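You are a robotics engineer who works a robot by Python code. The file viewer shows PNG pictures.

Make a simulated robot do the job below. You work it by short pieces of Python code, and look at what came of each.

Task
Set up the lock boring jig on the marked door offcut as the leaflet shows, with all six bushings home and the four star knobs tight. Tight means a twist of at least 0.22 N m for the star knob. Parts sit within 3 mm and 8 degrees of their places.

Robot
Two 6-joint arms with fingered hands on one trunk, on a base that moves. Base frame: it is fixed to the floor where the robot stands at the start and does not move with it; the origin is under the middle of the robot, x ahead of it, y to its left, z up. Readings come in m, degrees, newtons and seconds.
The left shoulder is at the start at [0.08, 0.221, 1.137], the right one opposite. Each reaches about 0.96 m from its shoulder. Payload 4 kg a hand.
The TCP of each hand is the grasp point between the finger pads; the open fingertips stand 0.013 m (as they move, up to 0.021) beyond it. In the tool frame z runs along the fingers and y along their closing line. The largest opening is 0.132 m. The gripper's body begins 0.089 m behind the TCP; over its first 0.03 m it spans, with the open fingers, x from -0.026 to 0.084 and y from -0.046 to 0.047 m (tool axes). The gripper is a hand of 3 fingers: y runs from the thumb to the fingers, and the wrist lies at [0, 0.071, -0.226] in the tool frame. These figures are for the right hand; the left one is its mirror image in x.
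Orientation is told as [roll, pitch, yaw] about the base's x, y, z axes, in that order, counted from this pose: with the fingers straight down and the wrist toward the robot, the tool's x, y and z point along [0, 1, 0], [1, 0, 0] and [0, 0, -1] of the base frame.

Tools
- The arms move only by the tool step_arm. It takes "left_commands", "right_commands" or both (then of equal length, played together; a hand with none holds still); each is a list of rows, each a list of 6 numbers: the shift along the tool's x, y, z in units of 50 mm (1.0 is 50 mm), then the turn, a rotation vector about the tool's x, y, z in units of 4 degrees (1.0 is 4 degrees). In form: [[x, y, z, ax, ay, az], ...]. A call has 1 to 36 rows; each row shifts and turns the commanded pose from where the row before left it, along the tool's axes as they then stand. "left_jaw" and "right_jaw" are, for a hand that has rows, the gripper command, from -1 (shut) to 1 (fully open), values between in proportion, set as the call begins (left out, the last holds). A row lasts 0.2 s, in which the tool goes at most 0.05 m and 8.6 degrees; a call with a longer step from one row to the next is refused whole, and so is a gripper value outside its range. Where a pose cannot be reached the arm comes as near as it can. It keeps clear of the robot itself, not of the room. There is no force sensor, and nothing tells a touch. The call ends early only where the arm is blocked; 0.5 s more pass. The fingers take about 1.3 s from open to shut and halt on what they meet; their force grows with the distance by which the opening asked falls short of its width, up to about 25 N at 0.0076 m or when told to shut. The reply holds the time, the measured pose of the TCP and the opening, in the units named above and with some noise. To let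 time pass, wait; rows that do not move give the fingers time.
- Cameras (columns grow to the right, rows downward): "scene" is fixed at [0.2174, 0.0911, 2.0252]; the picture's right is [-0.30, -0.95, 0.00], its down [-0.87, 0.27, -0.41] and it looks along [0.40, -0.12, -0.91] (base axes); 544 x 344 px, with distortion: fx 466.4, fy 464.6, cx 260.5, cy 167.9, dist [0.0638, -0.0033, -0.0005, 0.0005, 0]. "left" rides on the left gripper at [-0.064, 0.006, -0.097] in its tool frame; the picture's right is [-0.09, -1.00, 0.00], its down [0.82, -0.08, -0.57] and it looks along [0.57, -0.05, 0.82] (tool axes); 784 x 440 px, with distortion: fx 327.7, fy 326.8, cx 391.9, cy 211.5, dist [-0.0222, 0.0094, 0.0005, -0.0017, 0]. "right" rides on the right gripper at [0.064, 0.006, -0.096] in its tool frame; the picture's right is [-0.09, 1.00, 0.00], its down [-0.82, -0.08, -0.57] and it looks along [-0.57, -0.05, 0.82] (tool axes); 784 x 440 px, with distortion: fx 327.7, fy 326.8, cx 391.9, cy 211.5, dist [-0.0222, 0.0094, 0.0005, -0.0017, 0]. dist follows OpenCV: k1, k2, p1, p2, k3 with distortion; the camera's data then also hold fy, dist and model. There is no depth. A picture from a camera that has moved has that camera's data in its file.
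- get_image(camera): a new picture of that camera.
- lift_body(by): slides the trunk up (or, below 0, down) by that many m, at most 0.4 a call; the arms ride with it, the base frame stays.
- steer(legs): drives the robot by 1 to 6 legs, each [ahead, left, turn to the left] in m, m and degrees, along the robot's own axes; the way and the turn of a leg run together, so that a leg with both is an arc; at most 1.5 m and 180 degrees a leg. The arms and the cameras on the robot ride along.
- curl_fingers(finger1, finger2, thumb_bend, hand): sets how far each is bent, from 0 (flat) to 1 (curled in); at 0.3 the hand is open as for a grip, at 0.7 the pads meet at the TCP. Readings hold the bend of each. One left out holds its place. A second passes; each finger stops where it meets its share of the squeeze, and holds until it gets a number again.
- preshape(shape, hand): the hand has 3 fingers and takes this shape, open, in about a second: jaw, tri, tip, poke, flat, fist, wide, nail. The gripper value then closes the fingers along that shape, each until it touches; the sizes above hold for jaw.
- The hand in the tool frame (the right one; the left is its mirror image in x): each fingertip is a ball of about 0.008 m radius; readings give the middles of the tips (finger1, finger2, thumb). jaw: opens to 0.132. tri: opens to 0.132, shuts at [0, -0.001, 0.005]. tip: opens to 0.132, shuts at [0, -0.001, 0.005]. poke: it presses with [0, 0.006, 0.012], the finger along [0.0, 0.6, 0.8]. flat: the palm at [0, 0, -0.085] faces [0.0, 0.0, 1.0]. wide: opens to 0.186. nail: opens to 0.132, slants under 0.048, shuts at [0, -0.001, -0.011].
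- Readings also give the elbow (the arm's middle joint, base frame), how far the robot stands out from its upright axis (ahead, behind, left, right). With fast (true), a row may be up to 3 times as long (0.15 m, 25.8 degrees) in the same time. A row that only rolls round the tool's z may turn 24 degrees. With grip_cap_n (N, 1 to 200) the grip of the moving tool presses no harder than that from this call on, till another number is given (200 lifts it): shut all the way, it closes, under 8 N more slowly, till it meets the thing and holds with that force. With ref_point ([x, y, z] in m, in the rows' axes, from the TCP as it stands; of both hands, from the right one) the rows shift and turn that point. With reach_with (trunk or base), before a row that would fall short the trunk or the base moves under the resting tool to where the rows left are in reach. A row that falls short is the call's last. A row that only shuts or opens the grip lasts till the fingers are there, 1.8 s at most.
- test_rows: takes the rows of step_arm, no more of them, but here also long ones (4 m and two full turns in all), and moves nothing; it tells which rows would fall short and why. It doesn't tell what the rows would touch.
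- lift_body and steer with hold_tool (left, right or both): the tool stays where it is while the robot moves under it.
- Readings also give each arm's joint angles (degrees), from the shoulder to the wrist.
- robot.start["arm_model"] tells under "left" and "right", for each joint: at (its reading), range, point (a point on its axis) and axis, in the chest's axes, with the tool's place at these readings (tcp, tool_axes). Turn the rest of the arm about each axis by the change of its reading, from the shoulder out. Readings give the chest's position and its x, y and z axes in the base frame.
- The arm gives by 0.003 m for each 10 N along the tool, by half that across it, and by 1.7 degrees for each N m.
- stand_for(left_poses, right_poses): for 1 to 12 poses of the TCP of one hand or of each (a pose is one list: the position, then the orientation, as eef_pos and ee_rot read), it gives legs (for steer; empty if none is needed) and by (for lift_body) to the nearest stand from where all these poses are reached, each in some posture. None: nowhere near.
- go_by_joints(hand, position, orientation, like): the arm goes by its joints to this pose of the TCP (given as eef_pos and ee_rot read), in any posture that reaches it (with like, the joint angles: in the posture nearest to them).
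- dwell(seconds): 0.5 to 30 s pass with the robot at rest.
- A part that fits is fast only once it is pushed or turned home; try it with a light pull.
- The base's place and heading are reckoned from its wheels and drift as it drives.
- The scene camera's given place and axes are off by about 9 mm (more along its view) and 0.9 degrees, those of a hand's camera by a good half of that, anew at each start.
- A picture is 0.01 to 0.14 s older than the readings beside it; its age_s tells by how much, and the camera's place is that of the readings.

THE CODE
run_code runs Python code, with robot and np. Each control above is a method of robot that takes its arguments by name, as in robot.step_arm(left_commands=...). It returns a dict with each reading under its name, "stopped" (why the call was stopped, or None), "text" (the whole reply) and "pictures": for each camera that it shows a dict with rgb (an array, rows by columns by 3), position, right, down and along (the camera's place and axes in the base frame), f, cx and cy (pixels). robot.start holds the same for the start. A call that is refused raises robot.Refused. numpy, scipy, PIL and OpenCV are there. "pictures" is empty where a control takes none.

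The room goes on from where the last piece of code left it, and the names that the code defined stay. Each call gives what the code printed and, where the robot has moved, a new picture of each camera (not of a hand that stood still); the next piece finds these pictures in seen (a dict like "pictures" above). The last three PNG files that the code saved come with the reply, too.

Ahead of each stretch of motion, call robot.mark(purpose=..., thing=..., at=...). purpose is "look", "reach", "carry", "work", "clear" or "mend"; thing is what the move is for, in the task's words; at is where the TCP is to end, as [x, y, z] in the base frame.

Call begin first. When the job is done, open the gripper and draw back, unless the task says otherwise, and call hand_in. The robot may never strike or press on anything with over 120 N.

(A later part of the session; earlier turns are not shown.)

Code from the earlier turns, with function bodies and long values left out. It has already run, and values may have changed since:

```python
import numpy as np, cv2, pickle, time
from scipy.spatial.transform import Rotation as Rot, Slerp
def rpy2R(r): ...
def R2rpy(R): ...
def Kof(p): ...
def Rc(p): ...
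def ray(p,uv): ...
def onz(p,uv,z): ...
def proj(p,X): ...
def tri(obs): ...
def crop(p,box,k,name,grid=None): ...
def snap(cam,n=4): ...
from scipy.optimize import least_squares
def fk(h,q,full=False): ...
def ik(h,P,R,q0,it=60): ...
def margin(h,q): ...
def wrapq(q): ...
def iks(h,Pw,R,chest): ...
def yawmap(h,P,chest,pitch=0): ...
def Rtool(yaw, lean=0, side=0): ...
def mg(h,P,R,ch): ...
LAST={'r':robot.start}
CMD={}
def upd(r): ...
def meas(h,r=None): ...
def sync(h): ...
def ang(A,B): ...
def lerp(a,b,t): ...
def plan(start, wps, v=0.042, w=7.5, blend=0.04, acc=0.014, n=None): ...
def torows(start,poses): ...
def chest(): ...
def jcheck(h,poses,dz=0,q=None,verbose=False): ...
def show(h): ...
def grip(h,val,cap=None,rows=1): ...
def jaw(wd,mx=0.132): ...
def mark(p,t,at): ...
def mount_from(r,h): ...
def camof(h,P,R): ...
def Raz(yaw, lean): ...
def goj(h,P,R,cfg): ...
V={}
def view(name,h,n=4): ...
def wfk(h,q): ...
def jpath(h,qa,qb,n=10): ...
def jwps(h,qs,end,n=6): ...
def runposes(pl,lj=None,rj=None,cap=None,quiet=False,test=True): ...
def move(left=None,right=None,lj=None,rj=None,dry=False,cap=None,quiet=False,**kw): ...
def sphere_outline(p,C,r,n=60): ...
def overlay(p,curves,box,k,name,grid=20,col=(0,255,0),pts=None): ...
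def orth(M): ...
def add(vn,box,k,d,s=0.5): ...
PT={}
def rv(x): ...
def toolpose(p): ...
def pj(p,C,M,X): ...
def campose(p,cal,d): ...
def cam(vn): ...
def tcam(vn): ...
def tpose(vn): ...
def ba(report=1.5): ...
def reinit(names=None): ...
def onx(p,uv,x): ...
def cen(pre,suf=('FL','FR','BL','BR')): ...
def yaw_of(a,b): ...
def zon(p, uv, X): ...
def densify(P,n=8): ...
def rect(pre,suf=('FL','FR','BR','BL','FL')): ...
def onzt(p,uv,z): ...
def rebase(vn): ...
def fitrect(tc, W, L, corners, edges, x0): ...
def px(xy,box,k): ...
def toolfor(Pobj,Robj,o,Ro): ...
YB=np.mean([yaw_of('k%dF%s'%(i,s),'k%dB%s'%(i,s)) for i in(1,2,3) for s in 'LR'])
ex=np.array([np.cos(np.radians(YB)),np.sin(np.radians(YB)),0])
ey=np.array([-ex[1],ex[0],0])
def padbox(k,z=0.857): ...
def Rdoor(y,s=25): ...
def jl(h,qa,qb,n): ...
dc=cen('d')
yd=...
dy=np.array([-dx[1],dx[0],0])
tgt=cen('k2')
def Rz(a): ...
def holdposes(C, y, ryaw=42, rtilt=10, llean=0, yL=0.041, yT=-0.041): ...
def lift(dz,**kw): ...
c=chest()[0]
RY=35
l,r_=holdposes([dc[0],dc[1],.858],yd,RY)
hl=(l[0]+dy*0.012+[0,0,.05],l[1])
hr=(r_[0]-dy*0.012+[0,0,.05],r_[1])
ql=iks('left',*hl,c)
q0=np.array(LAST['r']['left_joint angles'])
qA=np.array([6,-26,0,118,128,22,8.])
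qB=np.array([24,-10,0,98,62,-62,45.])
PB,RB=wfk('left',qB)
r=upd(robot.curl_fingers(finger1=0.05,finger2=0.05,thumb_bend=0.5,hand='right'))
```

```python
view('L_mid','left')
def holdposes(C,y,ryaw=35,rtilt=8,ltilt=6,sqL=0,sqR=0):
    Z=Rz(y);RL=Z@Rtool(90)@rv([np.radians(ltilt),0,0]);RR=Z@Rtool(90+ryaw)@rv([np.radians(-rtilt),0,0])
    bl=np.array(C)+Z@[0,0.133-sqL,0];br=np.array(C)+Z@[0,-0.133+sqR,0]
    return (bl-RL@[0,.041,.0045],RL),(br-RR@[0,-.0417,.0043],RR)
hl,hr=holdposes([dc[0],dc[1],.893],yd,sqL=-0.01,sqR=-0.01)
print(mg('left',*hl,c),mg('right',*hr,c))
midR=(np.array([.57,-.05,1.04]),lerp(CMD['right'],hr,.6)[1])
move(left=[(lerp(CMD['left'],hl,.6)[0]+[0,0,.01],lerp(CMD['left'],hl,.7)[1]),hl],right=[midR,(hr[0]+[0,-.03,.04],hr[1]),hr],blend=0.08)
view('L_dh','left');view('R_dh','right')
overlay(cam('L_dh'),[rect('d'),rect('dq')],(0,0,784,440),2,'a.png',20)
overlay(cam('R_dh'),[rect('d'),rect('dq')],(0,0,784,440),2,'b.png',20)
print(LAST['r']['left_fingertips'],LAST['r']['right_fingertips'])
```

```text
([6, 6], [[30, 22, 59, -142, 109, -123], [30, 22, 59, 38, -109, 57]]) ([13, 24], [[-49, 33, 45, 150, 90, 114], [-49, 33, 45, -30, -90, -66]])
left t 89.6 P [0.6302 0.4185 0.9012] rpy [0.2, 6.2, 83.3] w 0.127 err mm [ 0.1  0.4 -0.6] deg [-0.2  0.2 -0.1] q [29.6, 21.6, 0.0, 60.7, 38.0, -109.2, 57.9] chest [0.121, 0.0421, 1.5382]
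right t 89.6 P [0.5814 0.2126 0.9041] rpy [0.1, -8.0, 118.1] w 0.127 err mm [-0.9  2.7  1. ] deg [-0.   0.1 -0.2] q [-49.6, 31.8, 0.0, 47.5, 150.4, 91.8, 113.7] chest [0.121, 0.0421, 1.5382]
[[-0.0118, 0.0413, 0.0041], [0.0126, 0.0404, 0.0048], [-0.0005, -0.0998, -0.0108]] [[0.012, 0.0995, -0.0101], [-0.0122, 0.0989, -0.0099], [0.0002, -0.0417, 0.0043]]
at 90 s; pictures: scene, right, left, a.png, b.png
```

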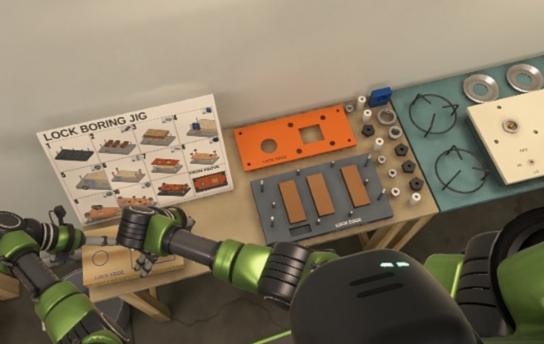

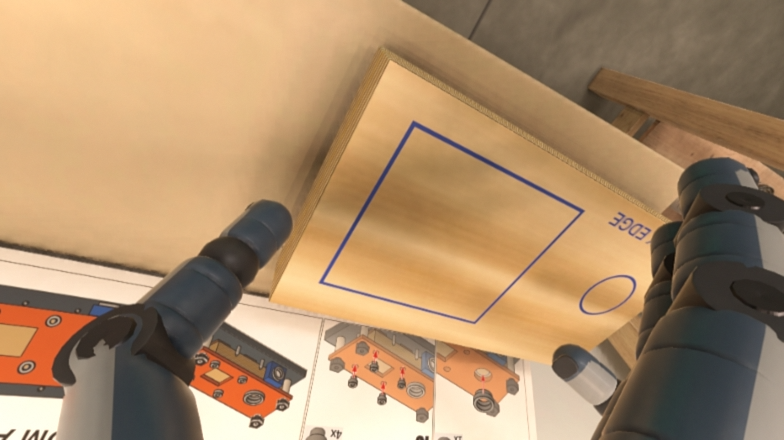

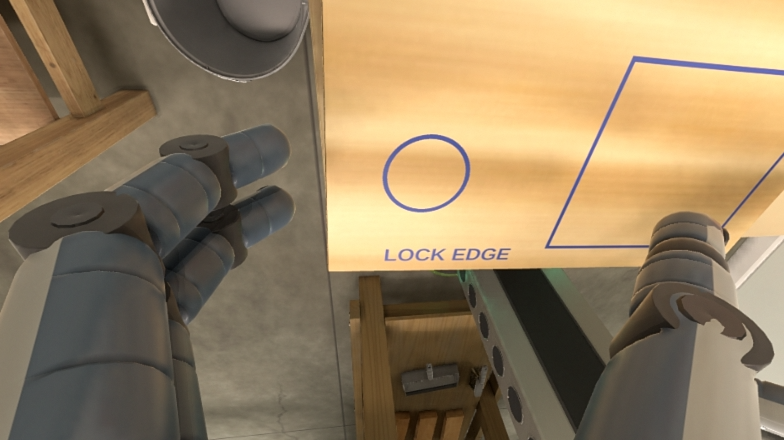

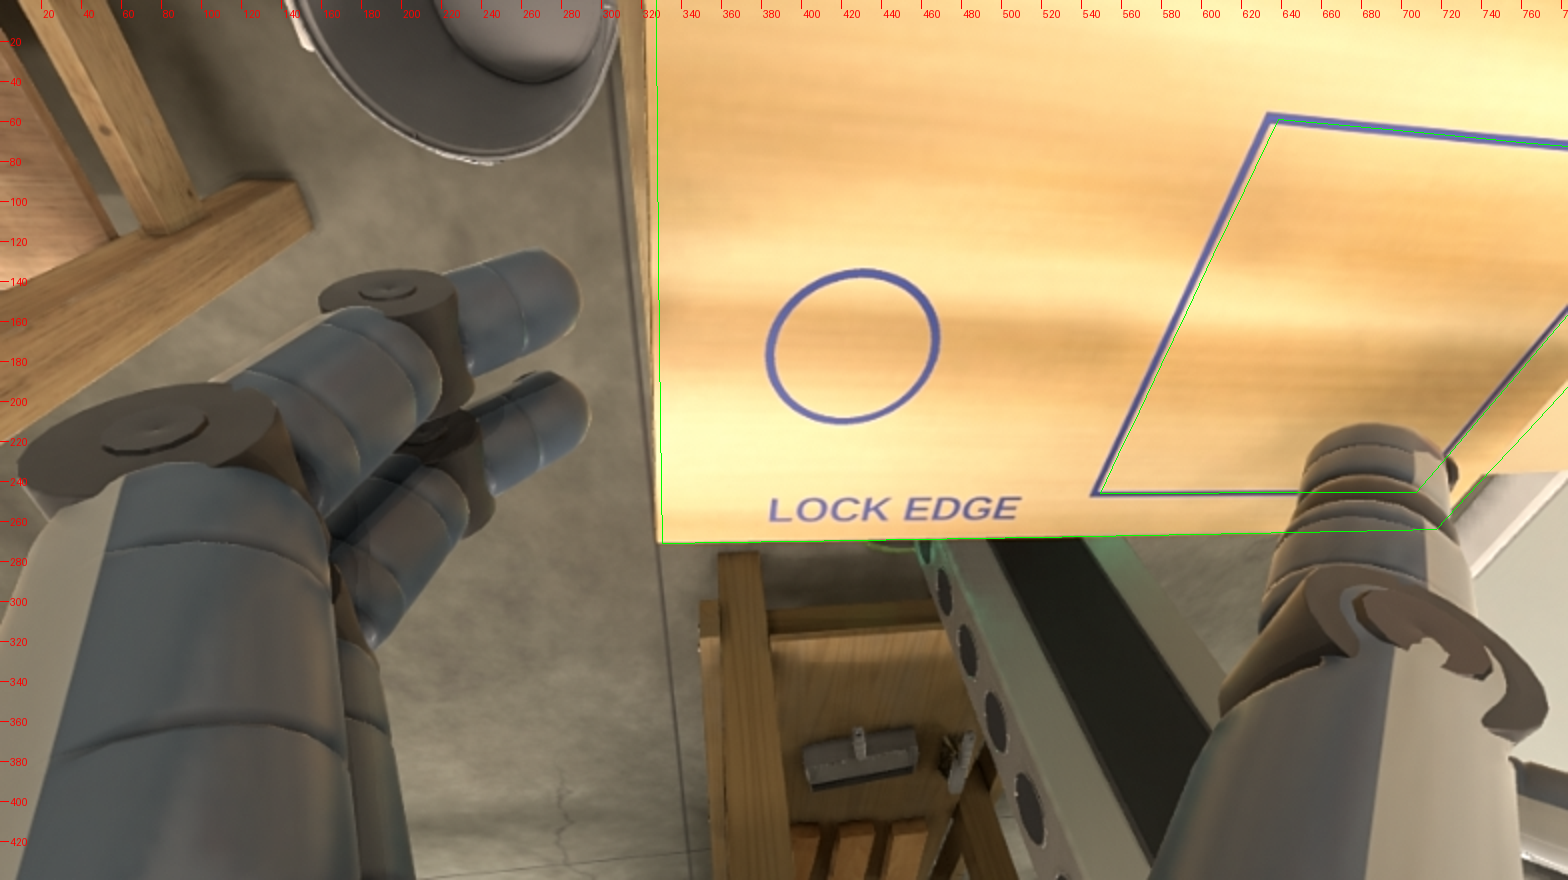

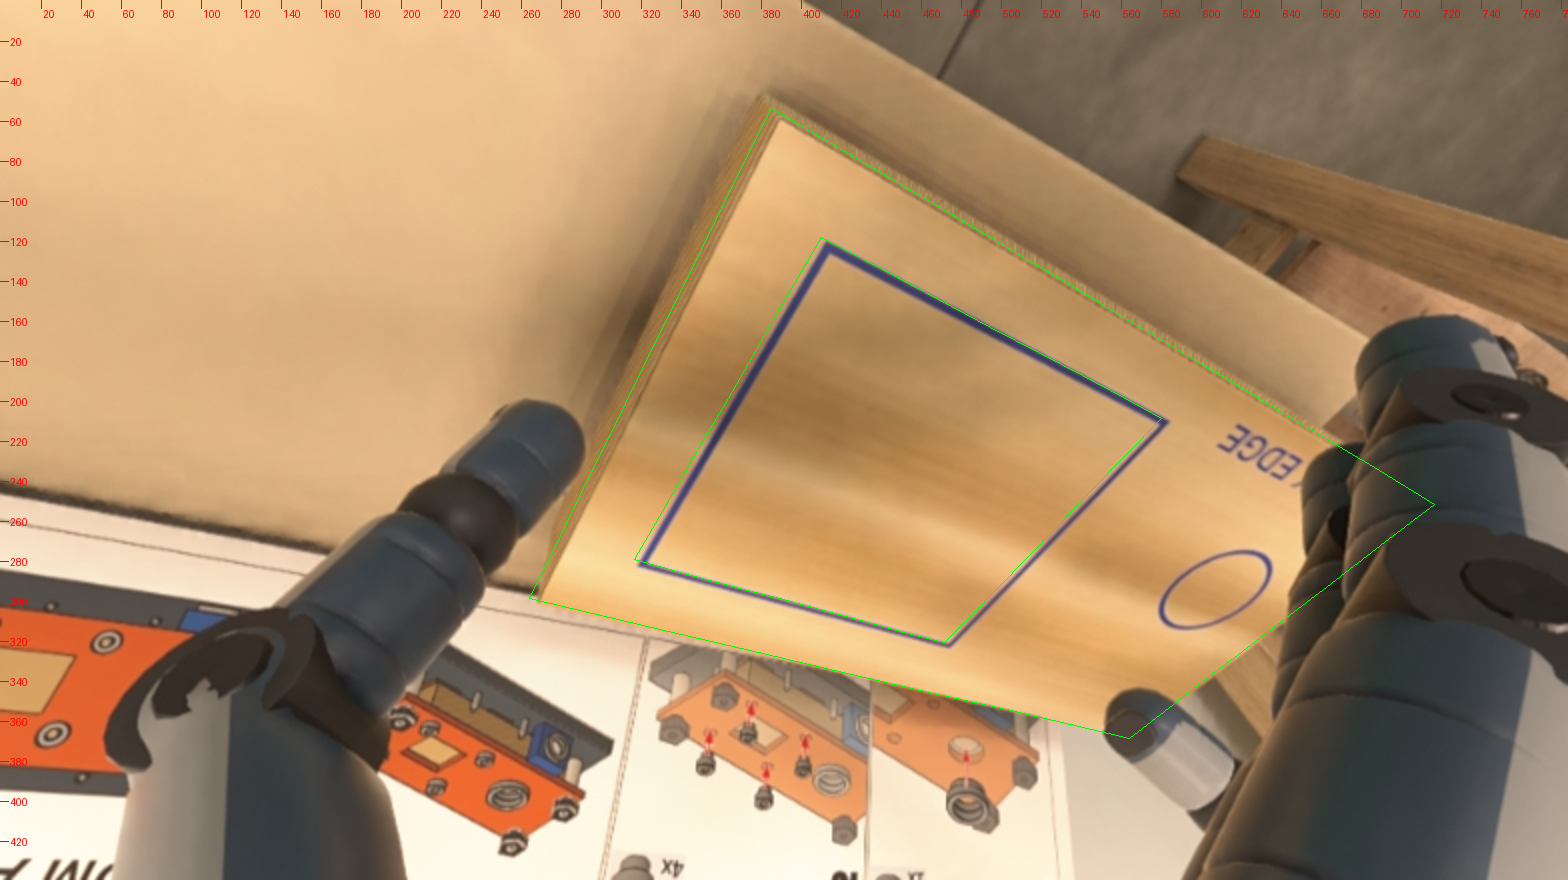

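```python
DM={'dFL':(-70,125),'dFR':(-70,-125),'dBL':(70,125),'dBR':(70,-125),'dqBL':(45.1,3.6),'dqBR':(45.1,-104.5),'dqFL':(-53.2,3.6),'dqFR':(-53.2,-104.5)}
DM={k:np.r_[v,0]/1000 for k,v in DM.items()}
def fitobj(model,obs,x0,tilt=1.0,edges=(),zs=None):
    # obs: [(cam,{name:uv})]; edges: [(cam,uv,axis,value)] on local plane z=0
    x0=np.array(x0,float)
    def res(x):
        R=Rot.from_euler('xyz',x[3:]).as_matrix();r=[]
        for cm,d in obs:
            for n,uv in d.items(): r+=list((proj(cm,x[:3]+R@model[n])-uv)/0.5)
        for cm,uv,ax,val in edges:
            d=ray(cm,uv)[0];o=cm['position'];nn=R[:,2];X=o+d*((x[:3]-o)@nn)/(d@nn);r.append(((R.T@(X-x[:3]))[ax]-val)/0.0003)
        r+=list((x[3:5]-x0[3:5])/np.radians(tilt))
        if zs: r.append((x[2]-x0[2])/zs)
        return np.array(r)
    s=least_squares(res,x0,x_scale=1e-2);print('obj',s.x[:3],np.degrees(s.x[3:]).round(2),'max res',np.abs(s.fun).max().round(1))
    return s.x[:3],Rot.from_euler('xyz',s.x[3:]).as_matrix()
def P2(d,box=(0,0),k=2): return {n:px(v,box,k) for n,v in d.items()}
x0=np.r_[dc,0,0,np.radians(yd)]
cl,cr=cam('L_dh'),cam('R_dh')
DL=fitobj(DM,[(cl,P2(dict(dFL=(658,543),dqBL=(1270,118),dqFL=(1096,494))))],x0,0.1,[(cl,px((647,20),(0,0),2),1,.125)],zs=0.001)
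DR=fitobj(DM,[(cr,P2(dict(dFR=(781,121),dBR=(540,601),dqFR=(829,247),dqBR=(643,564),dqFL=(1163,423),dqBL=(948,644))))],x0,0.1)
rebase('L_dh');rebase('R_dh')
yl=np.degrees(np.arctan2(DL[1][1,0],DL[1][0,0]));yr=np.degrees(np.arctan2(DR[1][1,0],DR[1][0,0]));ym=(yl+yr)/2
DEP=0.0105
def both(sq,dz=0): return holdposes(DL[0]+[0,0,dz-DEP],ym,sqL=sq)[0],holdposes(DR[0]+[0,0,dz-DEP],ym,sqR=sq)[1]
a0,b0=both(-0.005);a1,b1=both(0.0045)
move(left=[(a0[0],a0[1],0.012),(a1[0],a1[1],0.004)],right=[(b0[0],b0[1],0.012),(b1[0],b1[1],0.004)],blend=0.002,cap=200)
print(LAST['r']['left_fingertips'],LAST['r']['right_fingertips'],LAST['r']['left_bend'],LAST['r']['right_bend'])
```

```text
obj [0.6184 0.3175 0.8674] [-0.01  0.04 -6.58] max res 0.8
obj [0.6198 0.319  0.8664] [ 0.05  0.03 -6.58] max res 1.7
right rows 6 margin,step,q (-999, 999, array([-49.6774,  42.5792,   0.    ,  20.5078, 149.6658,  77.6839, 121.7118]))
left t 91.4 P [0.6306 0.406  0.8666] rpy [-0.3, 5.8, 83.3] w 0.129 err mm [2.1 0.9 1. ] deg [ 0.2 -0.3 -0.1] q [28.2, 22.1, 0.0, 53.7, 37.2, -102.7, 54.4] chest [0.1218, 0.0427, 1.542]
right t 91.4 P [0.5842 0.2255 0.8644] rpy [0.1, -8.2, 118.5] w 0.1295 err mm [-1.5 -1.7 -1.6] deg [0.1 0.2 0.1] q [-50.1, 47.2, 0.0, 10.7, 149.2, 73.2, 124.7] chest [0.1218, 0.0427, 1.542]
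[[-0.0125, 0.0428, 0.0054], [0.0115, 0.0431, 0.0054], [-0.0005, -0.0998, -0.0108]] [[0.012, 0.0995, -0.0101], [-0.0122, 0.0989, -0.0099], [-0.0004, -0.0443, 0.0039]] [0.49, 0.49, 0.05] [0.06, 0.06, 0.49]
at 91 s; pictures: scene, right, left
```

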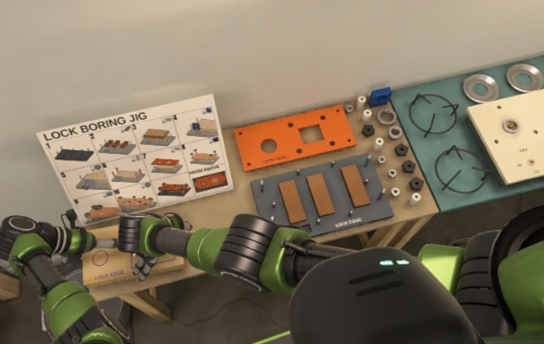

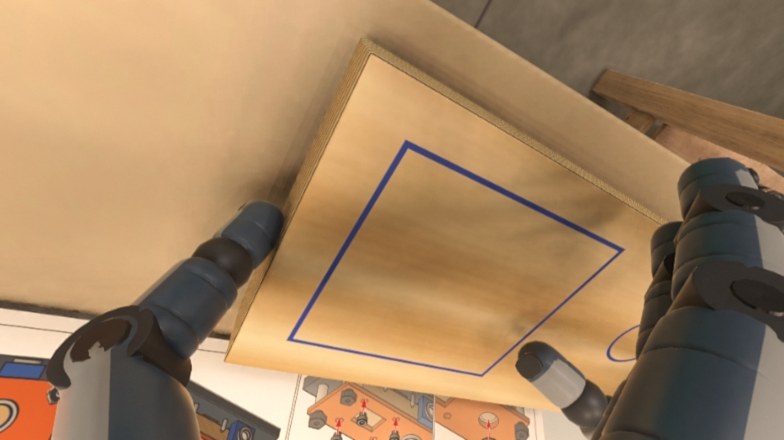

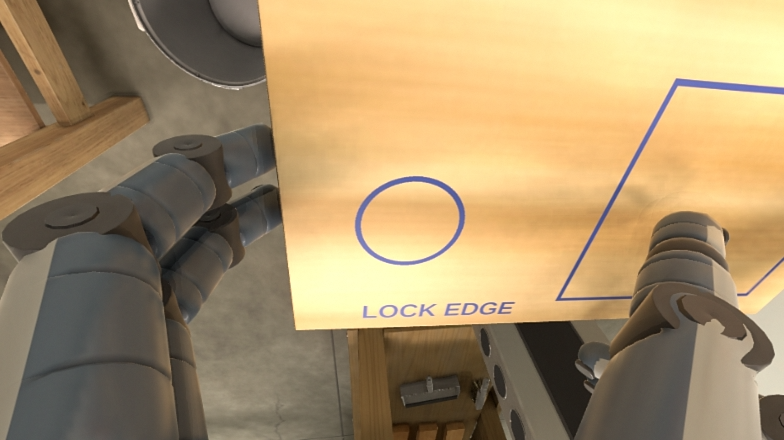

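```python
a2,b2=both(0.006)
move(left=[a2],right=[b2],quiet=True)
DOOR=[(DL[0]+DR[0])/2,Rz(ym)]
def rel(): return {h:(DOOR[1].T@(CMD[h][0]-DOOR[0]),DOOR[1].T@CMD[h][1]) for h in('left','right')}
def carry(wps,dry=False,**kw):
    RL=rel();ps=plan((DOOR[0],DOOR[1]),wps,**kw)
    pl={h:[(P+R@RL[h][0],R@RL[h][1]) for P,R in ps] for h in RL}
    for h in pl: print(h,len(ps),jcheck(h,pl[h]))
    if dry: print(robot.test_rows(**{h+'_commands':torows(CMD[h],pl[h][:36]) for h in pl})['text']);return
    runposes(pl);DOOR[:]=ps[-1]
    print(LAST['r']['left_fingertips'][:2],LAST['r']['right_fingertips'][2])
mark('carry','door offcut',[tgt[0],tgt[1],.88])
carry([(DOOR[0]+[0,-.003,.02],DOOR[1],0.005)])
view('L_d1','left');view('R_d1','right')
```

```text
right rows 1 margin,step,q (-999, 999, array([-50.1,  47.2,   0. ,  10.7, 149.2,  73.2, 124.7]))
left 5 (np.float64(9.5), np.float64(1.3), array([  27.8,   20.8,    0. ,   58.3,   38. , -105.5,   57.3]))
right 5 (-999, 999, array([-50. ,  46.8,   0. ,  11.4, 149.2,  73.7, 124.6]))
left t 93.8 P [0.6294 0.4033 0.8847] rpy [-0.4, 5.7, 83.3] w 0.1344 err mm [ 1.1  2.7 -0.9] deg [ 0.3 -0.4 -0.1] q [27.9, 20.4, 0.0, 59.5, 37.9, -105.7, 57.2] chest [0.1217, 0.0425, 1.5402]
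right t 93.8 P [0.5847 0.2214 0.8837] rpy [0.4, -8.1, 118.2] w 0.1212 err mm [-1.2 -4.3 -2.3] deg [-0.1  0.4 -0.2] q [-49.8, 37.5, 0.0, 33.4, 150.5, 84.7, 117.8] chest [0.1217, 0.0425, 1.5402]
[[-0.0124, 0.0481, 0.0042], [0.0115, 0.0494, 0.0046]] [-0.0003, -0.036, 0.004]
at 94 s; pictures: scene, right, left
```

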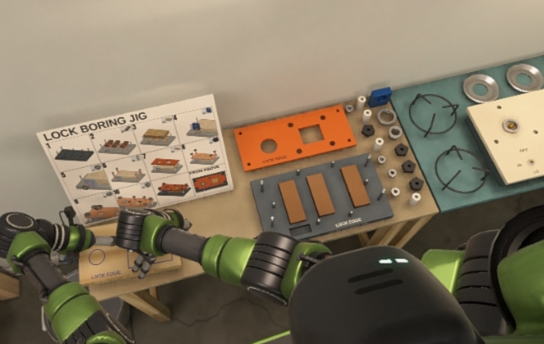

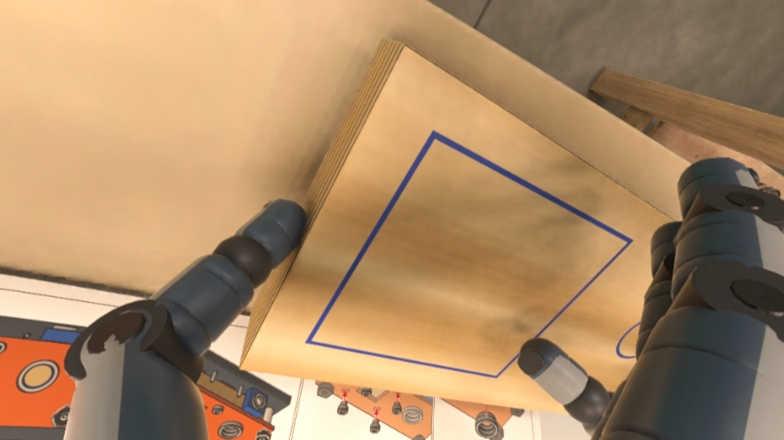

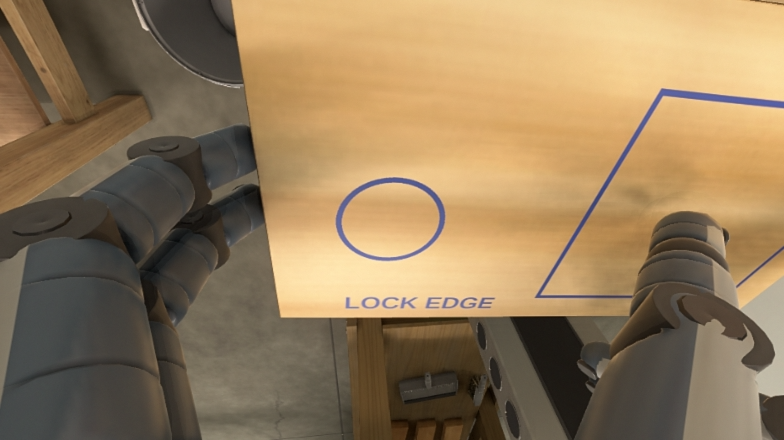

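```python
crop(V['L_d1'],(0,0,784,440),2,'a.png',20);crop(V['R_d1'],(0,0,784,440),2,'b.png',20)
print(LAST['r']['left_bend'],LAST['r']['right_bend'])
```

```text
[0.46, 0.45, 0.05] [0.06, 0.06, 0.53]
at 94 s; pictures: a.png, b.png
```

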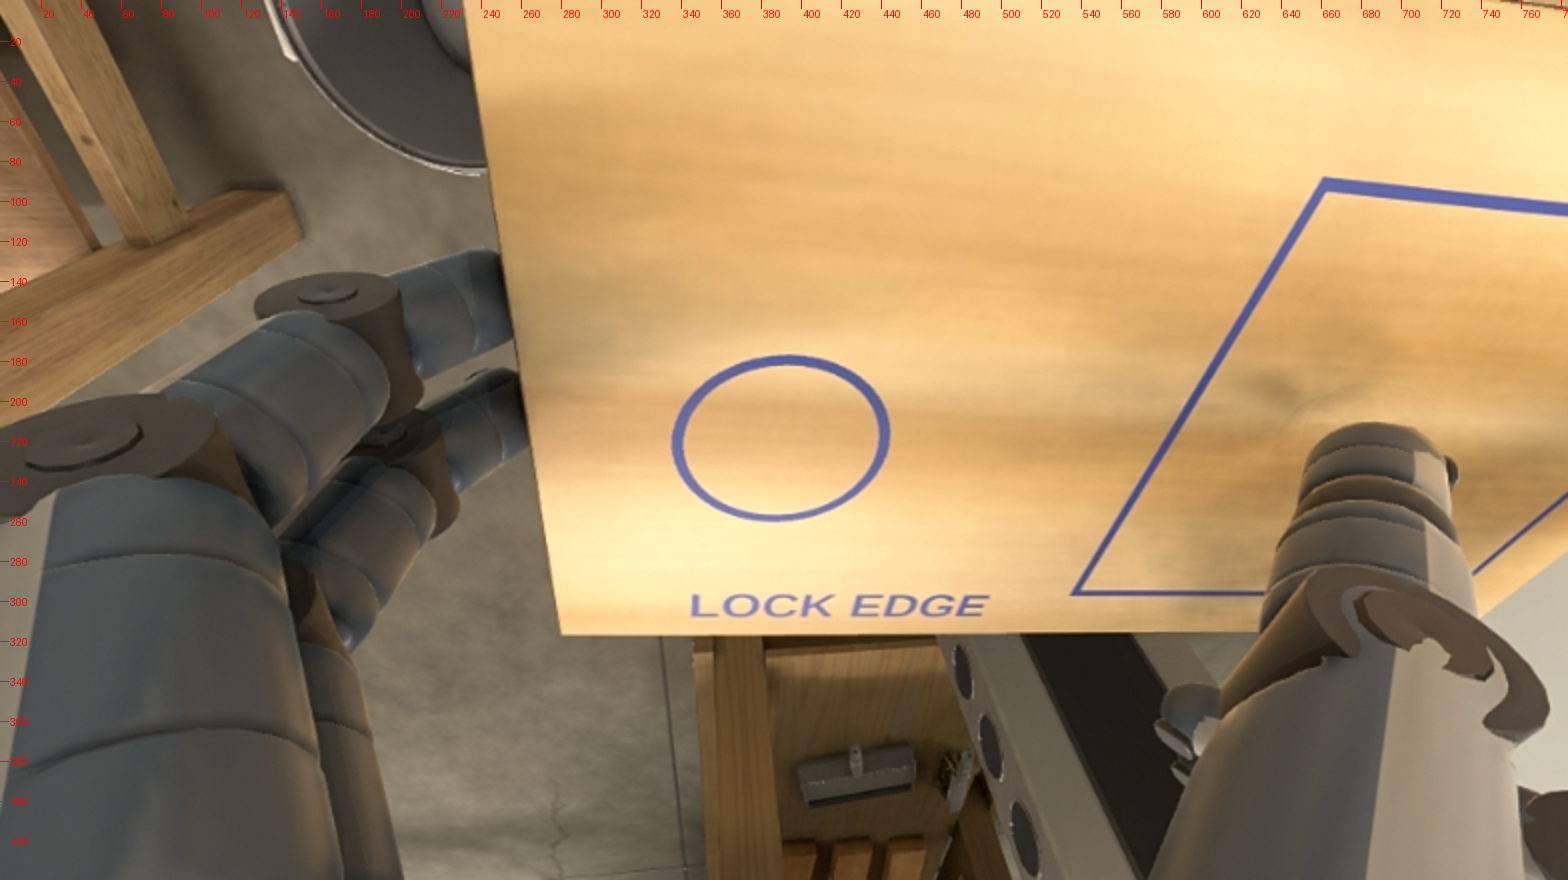

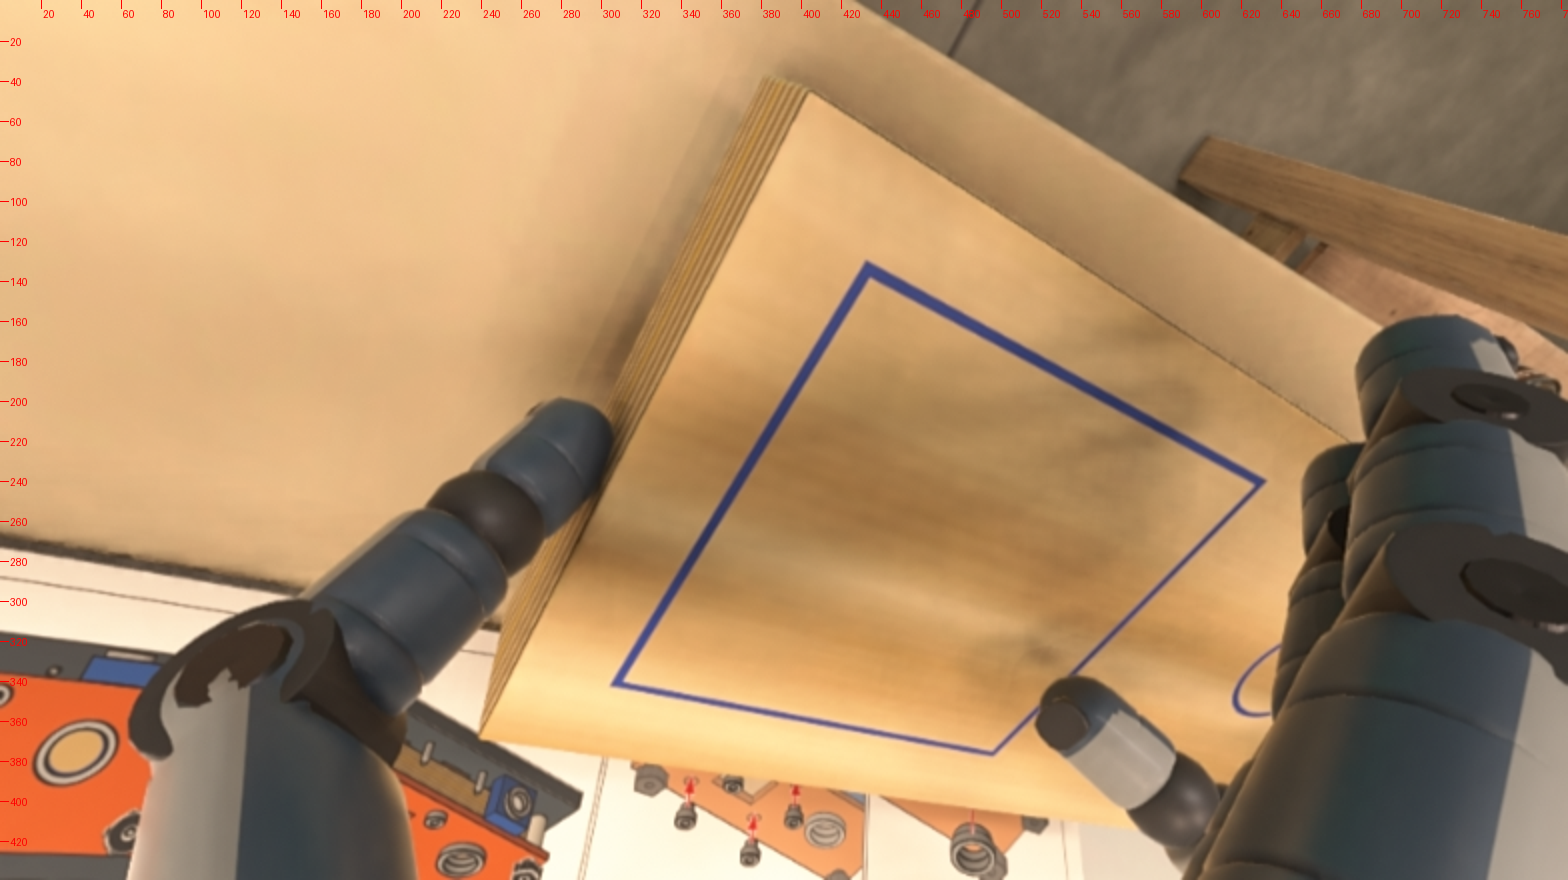

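```python
cl,cr=cam('L_d1'),cam('R_d1')
oL=P2(dict(dFL=(561,634),dqBL=(1326,184),dqFL=(1075,593)));oR=P2(dict(dFR=(809,91),dBR=(481,738),dqFR=(868,269),dqBR=(618,683),dqFL=(1261,482),dqBL=(992,753)))
x0=np.r_[DOOR[0],0,0,np.radians(ym)]
A=fitobj(DM,[(cl,oL)],x0,20,[(cl,px((466,10),(0,0),2),1,.125)]);Bq=fitobj(DM,[(cr,oR)],x0,20)
for h,vn,D in(('left','L_d1',A),('right','R_d1',Bq)):
    P,R=tpose(vn)
    for t in V[vn]['tips']: print(h,(D[1].T@(P+R@t-D[0])*1000).round(1))
print(DOOR[0])
```

```text
obj [0.6168 0.3227 0.8853] [-1.09 -3.85 -7.68] max res 0.7
obj [0.6172 0.3223 0.8856] [-0.66 -3.99 -7.29] max res 1.5
left [ 12.7 130.1  -8.1]
left [-11.2 130.9  -7.2]
left [  5.4 -16.3  19.3]
right [-82.9 -32.6  28.3]
right [-62.9 -19.   26.6]
right [   1.1 -132.7  -12.1]
[0.6191 0.3153 0.8869]
at 94 s; pictures: none, as the robot has not moved
```

```python
DOOR[:]=[(A[0]+Bq[0])/2,lerp(A,Bq,.5)[1]]
pins=np.array([PT[n] for n in('pinL','pinR','pinFL','pinFR','pinBL','pinBR')]);tgt=cen('k2')
print((pins-tgt)@np.array([ex,ey]).T)
RB_=Rz(YB);Pd=DOOR[0]
w=[(np.array([Pd[0]-.003,Pd[1]-.03,.91]),lerp(DOOR,(Pd,RB_),.3)[1],0.015),(np.array([.612,Pd[1]-.17,.968]),RB_),(np.array([tgt[0],tgt[1],.968]),RB_),(np.array([tgt[0],tgt[1],.918]),RB_,0.012)]
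carry(w,v=0.028,acc=0.006,blend=0.025)
view('L_d2','left',2);view('R_d2','right',2)
for vn,f in(('L_d2','a.png'),('R_d2','b.png')):
    overlay(cam(vn),[rect('sl'),rect('b')]+[PT[n] for n in PT if n[:3]=='pin' or n[:2] in('st','sb')],(0,0,784,440),2,f,20)
```

```text
[[ 0.      0.1309]
 [-0.0001 -0.1312]
 [-0.0761  0.0302]
 [-0.0762 -0.06  ]
 [ 0.0763  0.0397]
 [ 0.0759 -0.0601]]
left 26 (np.float64(6.5), np.float64(4.6), array([-33.6,  24.2,   0. ,  59.4,  43.5, -66.3, 110.8]))
right 26 (np.float64(6.0), np.float64(7.7), array([ 12.8,   1.7,   0. ,  92.3, 157.6,  75.3,  46.1]))
left t 100.3 P [ 0.6169 -0.1183  0.9185] rpy [3.6, 4.9, 87.8] w 0.1209 err mm [ 0.8 -0.9 -0.8] deg [ 0.1 -0.3 -0.1] q [-33.6, 23.6, 0.0, 60.3, 43.1, -66.4, 110.8] chest [0.1209, 0.0388, 1.5405]
right t 100.3 P [ 0.5861 -0.2954  0.918 ] rpy [2.7, -11.2, 122.2] w 0.1271 err mm [-0.2 -0.4 -0.3] deg [0.2 0.1 0.1] q [12.7, 1.5, 0.0, 92.5, 157.7, 75.2, 46.0] chest [0.1209, 0.0388, 1.5405]
[[-0.0124, 0.0348, 0.0039], [0.012, 0.0317, 0.0039]] [0.0002, -0.0414, 0.0045]
at 100 s; pictures: scene, right, left, a.png, b.png
```

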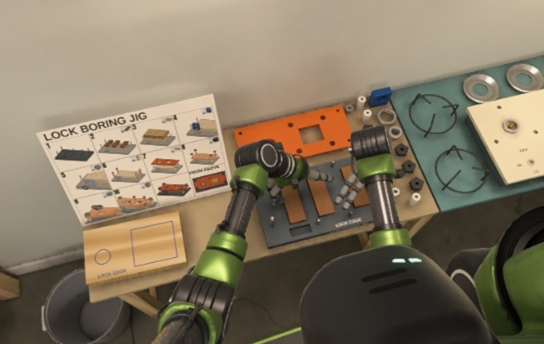

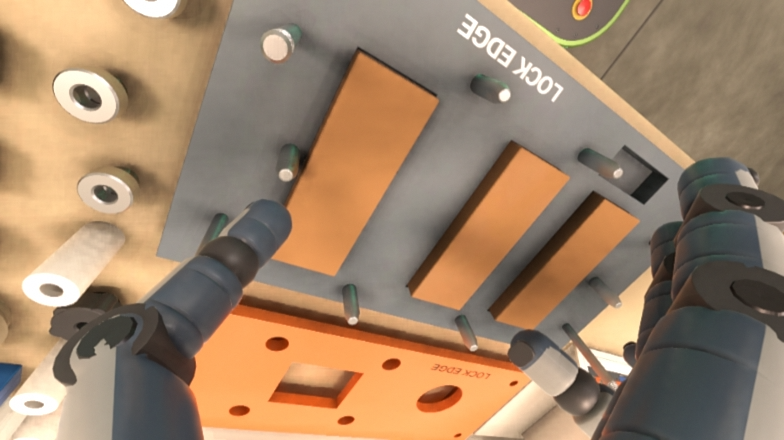

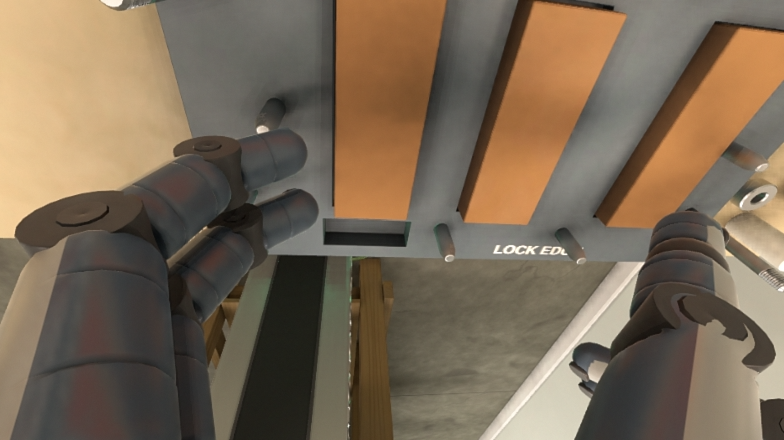

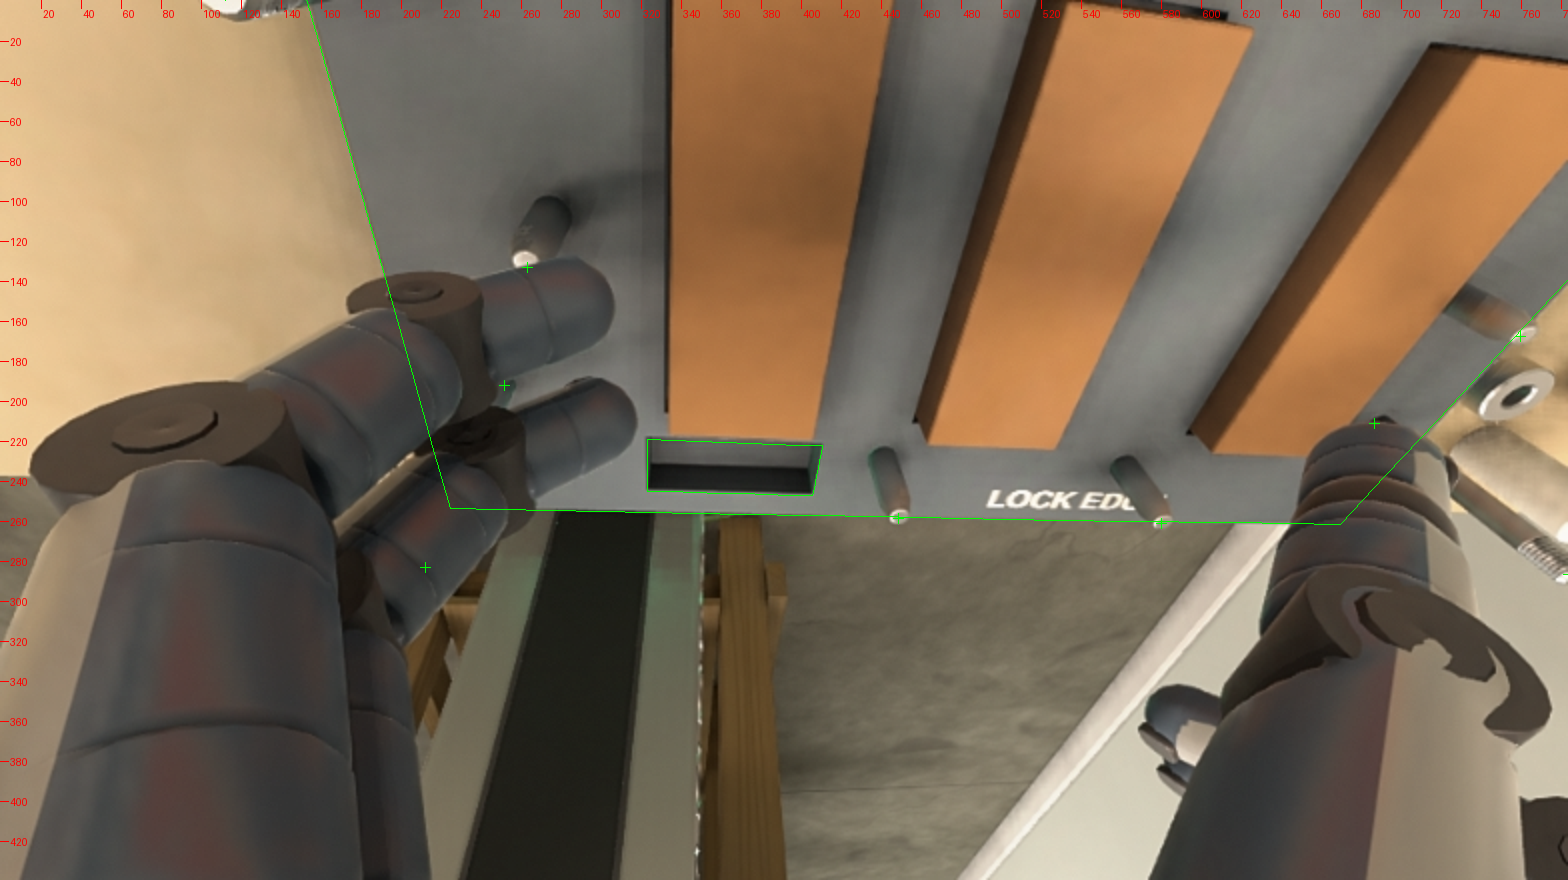

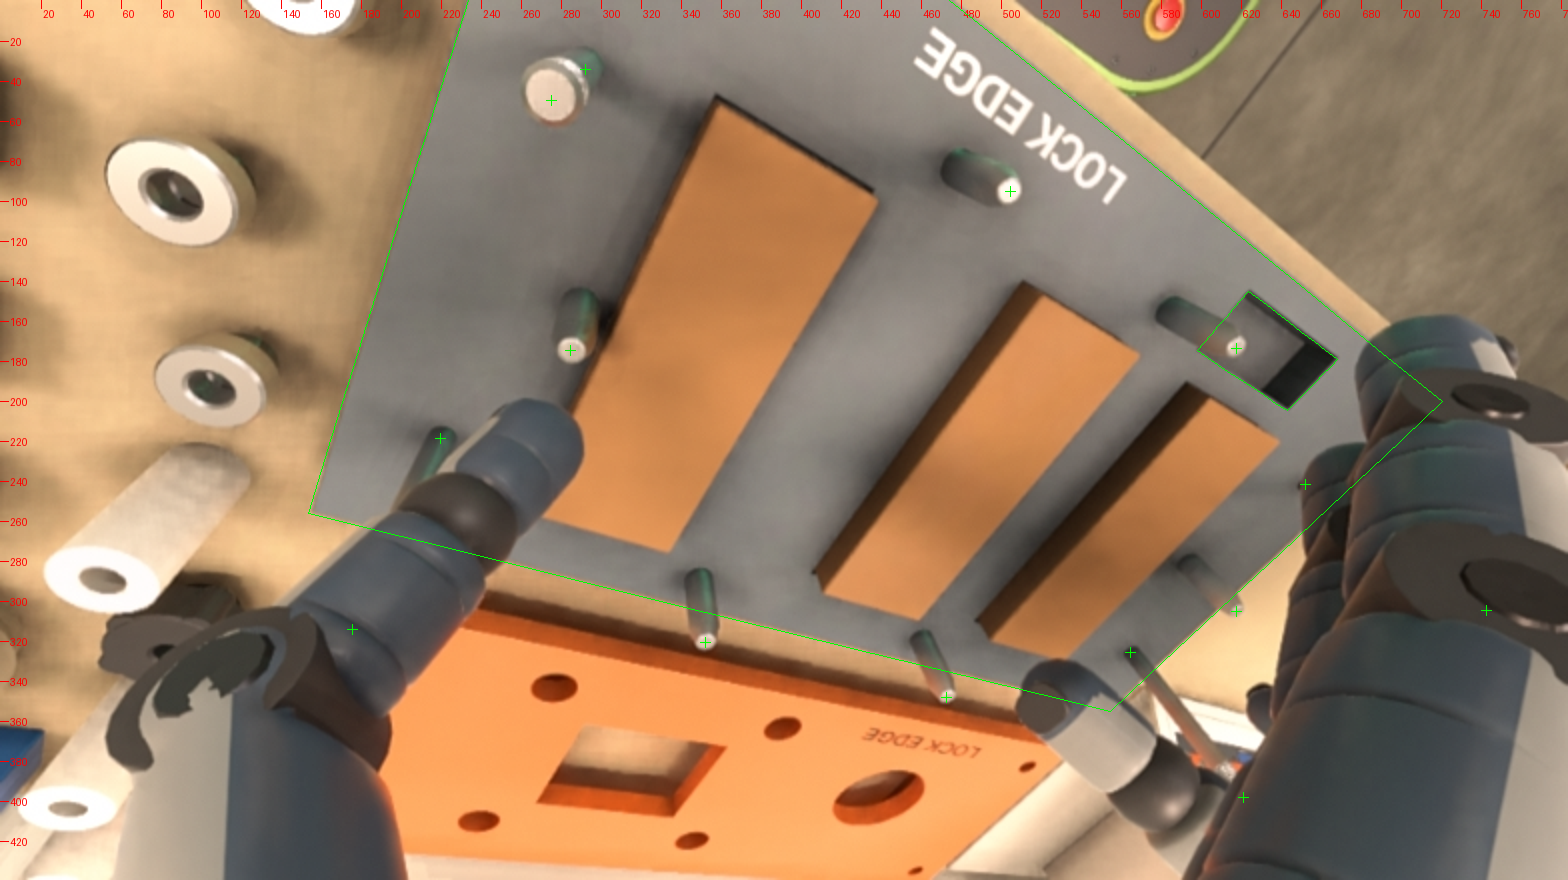

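```python
S2=snap('scene',8);S2['h']='scene';V['S2']=S2
overlay(cam('S2'),[rect('d'),rect('dq')],(70,190,210,310),8,'a.png',10)
add('R_d2',(0,0),2,dict(stFR=(551,95),pinR=(572,350),pinFR=(1010,190),pinFL=(1236,347),pinBR=(706,642),pinBL=(948,696),slFR=(1250,292),slFL=(1336,359),slBL=(1288,409),bBR=(312,512),bu2=(172,194),bu3=(211,388),sp2=(103,580),sp3=(68,809),sFR=(554,688),sFL=(783,728),sBR=(479,821),sBL=(692,841),cFL=(1028,767),qFL=(727,746),qBR=(536,803),qBL=(675,817)),0.6)
add('L_d2',(0,0),2,dict(pinL=(525,260),pinFL=(899,516),pinFR=(1163,522),slBL=(645,436),slFL=(648,489),slFR=(813,494),slBR=(823,445),pinR=(1524,334),bu1=(1516,396)),0.7)
ba(1.5)
```

```text
cost 95.4 n 562
left [ 5.  -0.8  1.1] [ 0.25 -0.68 -0.14] sd [0.4 0.4 0.6] [0.07 0.11 0.08]
right [3.8 4.5 4.4] [-0.02 -0.24  0.15] sd [0.5 0.4 0.5] [0.08 0.1  0.08]
scene [-6.7 -1.9 21.7] [ 0.6  -0.31 -0.55] sd [4.  3.7 2.4] [0.16 0.19 0.08]
  L_d2 [-1.1 -0.1 -0.1] [ 0.04 -0.03  0.05]
  L_door [-0.  -1.7 -0.1] [-0.07  0.02 -0.03]
  L_k1 [-0.2  0.2 -0.5] [ 0.04 -0.04  0.01]
  L_k1in [ 0.3 -0.4 -0. ] [-0.05 -0.   -0.01]
  L_k2 [ 0.5 -0.2 -0.4] [ 0.05 -0.03 -0.07]
  L_k3 [ 0.2 -0.4 -0. ] [0.   0.03 0.03]
  L_p1 [0.1 0.5 0.1] [ 0.05 -0.02  0.01]
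  L_p2 [0.1 0.2 0.2] [-0.    0.01 -0.03]
  L_p3 [ 0.   0.  -0.1] [-0.03  0.    0.02]
  L_pads [-0.6  0.   0.7] [-0.15 -0.01 -0.03]
  L_up3 [ 0.4 -0.  -0.2] [ 0.01 -0.02  0.06]
  R_base [-0.1  0.7 -0.4] [-0.03 -0.01  0.04]
  R_d2 [ 0.1 -0.1  0.6] [-0.09  0.   -0.08]
  R_k3 [-0.5  0.3 -0.1] [0.08 0.04 0.06]
  R_parts [ 0.2 -0.2 -0.1] [-0.04 -0.11 -0.04]
  S [0. 0. 0.] [ 0.  0. -0.]
  leaf [0.1 0.7 0.5] [0.1  0.06 0.04]
{'base': 0.8448, 'bench': 0.8217, 'pad': 0.8398, 'pin': 0.8726, 'stud': 0.9131, 'orange': 0.8424, 'door': 0.8675, 'bu': 0.8394, 'sp': 0.8674, 'kn': 0.8422, 'bl': 0.8847}
  res L_up3 k1FR [-2.4 -0.5]
  res L_up3 k2FL [-1.4  0.7]
  res L_up3 k2FR [ 1.6 -0.2]
  tip left [-0.7 -2.1]  tip left [-0.9 -0.7]  tip left [1.  0.8]  tip right [-0.7 -4.5]  tip right [-2.6  0.4]  tip right [-1.4  1. ]
at 100 s; pictures: a.png
```

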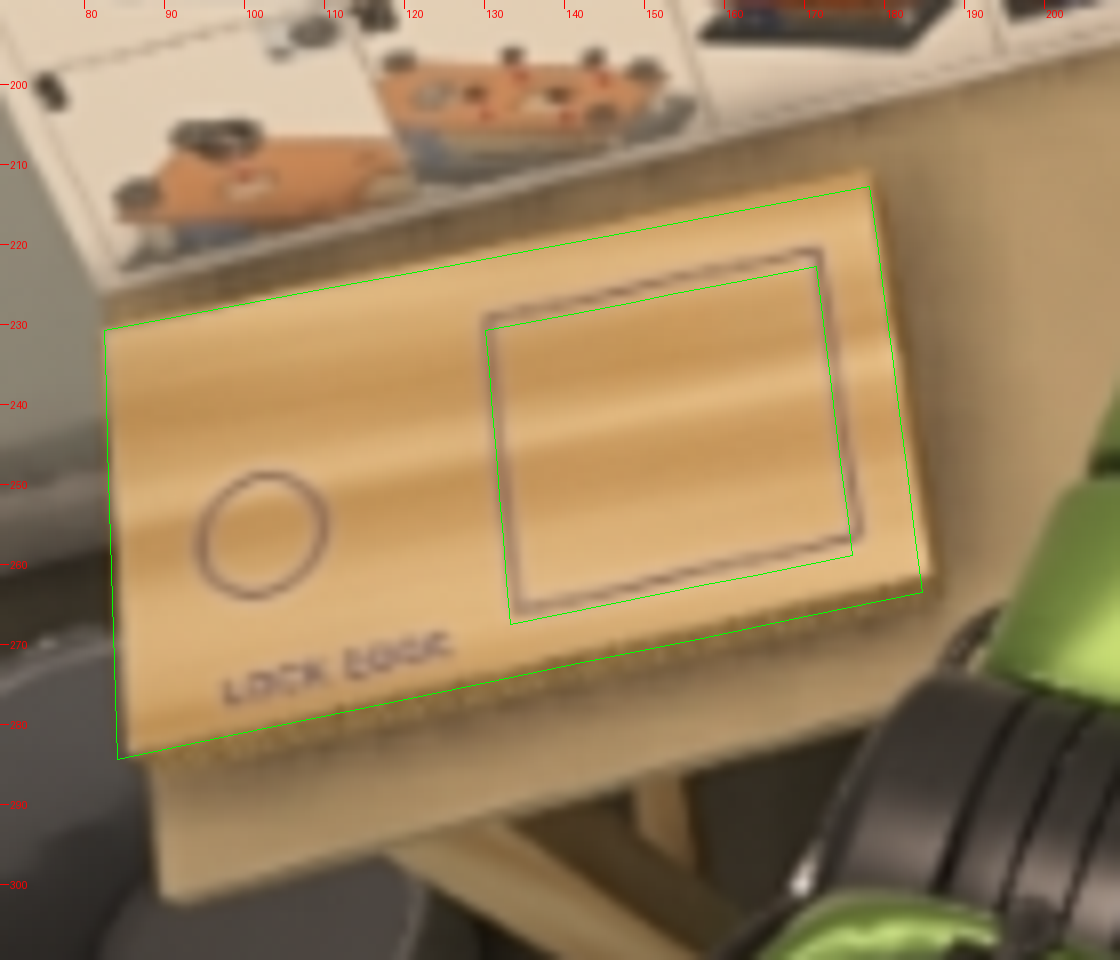

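```python
D0=fitobj(DM,[(cam('S2'),P2(dict(dqBL=(487,317),dqBR=(819,252),dqFR=(859,536),dqFL=(517,612),dFR=(934,573),dBR=(868,171)),(70,190),8))],np.r_[dc,0,0,np.radians(yd)],0.1,zs=0.0005)
dc=D0[0]+[0,0.002,0];yd=np.degrees(np.arctan2(D0[1][1,0],D0[1][0,0]))
YT=-0.0585
def holdposes(C,y,ryaw=35,rtilt=14,ltilt=6,sqL=0,sqR=0):
    Z=Rz(y);RL=Z@Rtool(90)@rv([np.radians(ltilt),0,0]);RR=Z@Rtool(90+ryaw)@rv([np.radians(-rtilt),0,0])
    bl=np.array(C)+Z@[0,0.133-sqL,0];br=np.array(C)+Z@[0,-0.133+sqR,0]
    return (bl-RL@[0,.041,.0045],RL),(br-RR@[0,YT,.0043],RR)
c=chest()[0]
for nm,C,y in (('pick',[dc[0],dc[1],.855],yd),('placeup',[tgt[0],tgt[1],.957],YB),('place',[tgt[0],tgt[1],.878],YB)):
        a,b=holdposes(C,y); print(nm,'L',*mg('left',*a,c),'R',*mg('right',*b,c))
ps=[holdposes([tgt[0],tgt[1],.96],YB,sqL=-.01,sqR=-.01),holdposes([.612,.15,.96],-5,sqL=-.01,sqR=-.01),holdposes([dc[0],dc[1],.915],yd,sqL=-.01,sqR=-.01),holdposes([dc[0],dc[1],.89],yd,sqL=-.01,sqR=-.01)]
mark('mend','door offcut',ps[-1][0][0])
sync('left');sync('right')
move(left=[p[0] for p in ps],right=[p[1] for p in ps],rj=jaw(0.10))
view('L_dh2','left');view('R_dh2','right')
crop(V['L_dh2'],(0,0,784,440),2,'a.png',20);crop(V['R_dh2'],(0,0,784,440),2,'b.png',20)
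print(LAST['r']['left_fingertips'],LAST['r']['right_fingertips'],LAST['r']['right_shape'],LAST['r']['left_bend'])
```

```text
obj [0.6215 0.3139 0.8677] [ 0.01  0.   -5.66] max res 0.8
pick L [13, 13] [[29, 24, 50, -143, 101, -126], [29, 24, 50, 37, -101, 54]] R [8, 25] [[-49, 40, 27, 155, 78, 117], [-49, 40, 28, -25, -78, -63]]
placeup L [25, 42] [[-32, 19, 75, -139, 72, -66], [-32, 19, 75, 41, -72, 114]] R [2, 29] [[13, 0, 104, 162, 85, 44], [13, 0, 104, -18, -85, -136]]
place L [29, 53] [[-32, 21, 57, -134, 62, -77], [-32, 21, 57, 46, -62, 103]] R [3, 39] [[13, 0, 91, 161, 73, 48], [13, 0, 91, -19, -73, -132]]
left t 104.9 P [0.6317 0.4191 0.9018] rpy [-0.1, 6.2, 84.6] w 0.1209 err mm [0.1 1.  3. ] deg [-0.2 -0.1  0.3] q [29.8, 21.5, 0.0, 60.4, 38.3, -108.2, 58.3] chest [0.1219, 0.0425, 1.5404]
right t 104.9 P [0.5805 0.2212 0.9071] rpy [-0.2, -14.0, 119.7] w 0.1018 err mm [ 0.4 -1.  -1.2] deg [ 0.1 -0.2  0.3] q [-47.9, 30.8, 0.0, 49.9, 155.3, 89.1, 110.5] chest [0.1219, 0.0425, 1.5404]
[[-0.0124, 0.0348, 0.0039], [0.012, 0.0317, 0.0039], [-0.0005, -0.0998, -0.0108]] [[0.0114, 0.0583, 0.006], [-0.0117, 0.0581, 0.0056], [0.0, -0.0595, 0.0046]] jaw [0.54, 0.55, 0.06]
at 105 s; pictures: scene, right, left, a.png, b.png
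```

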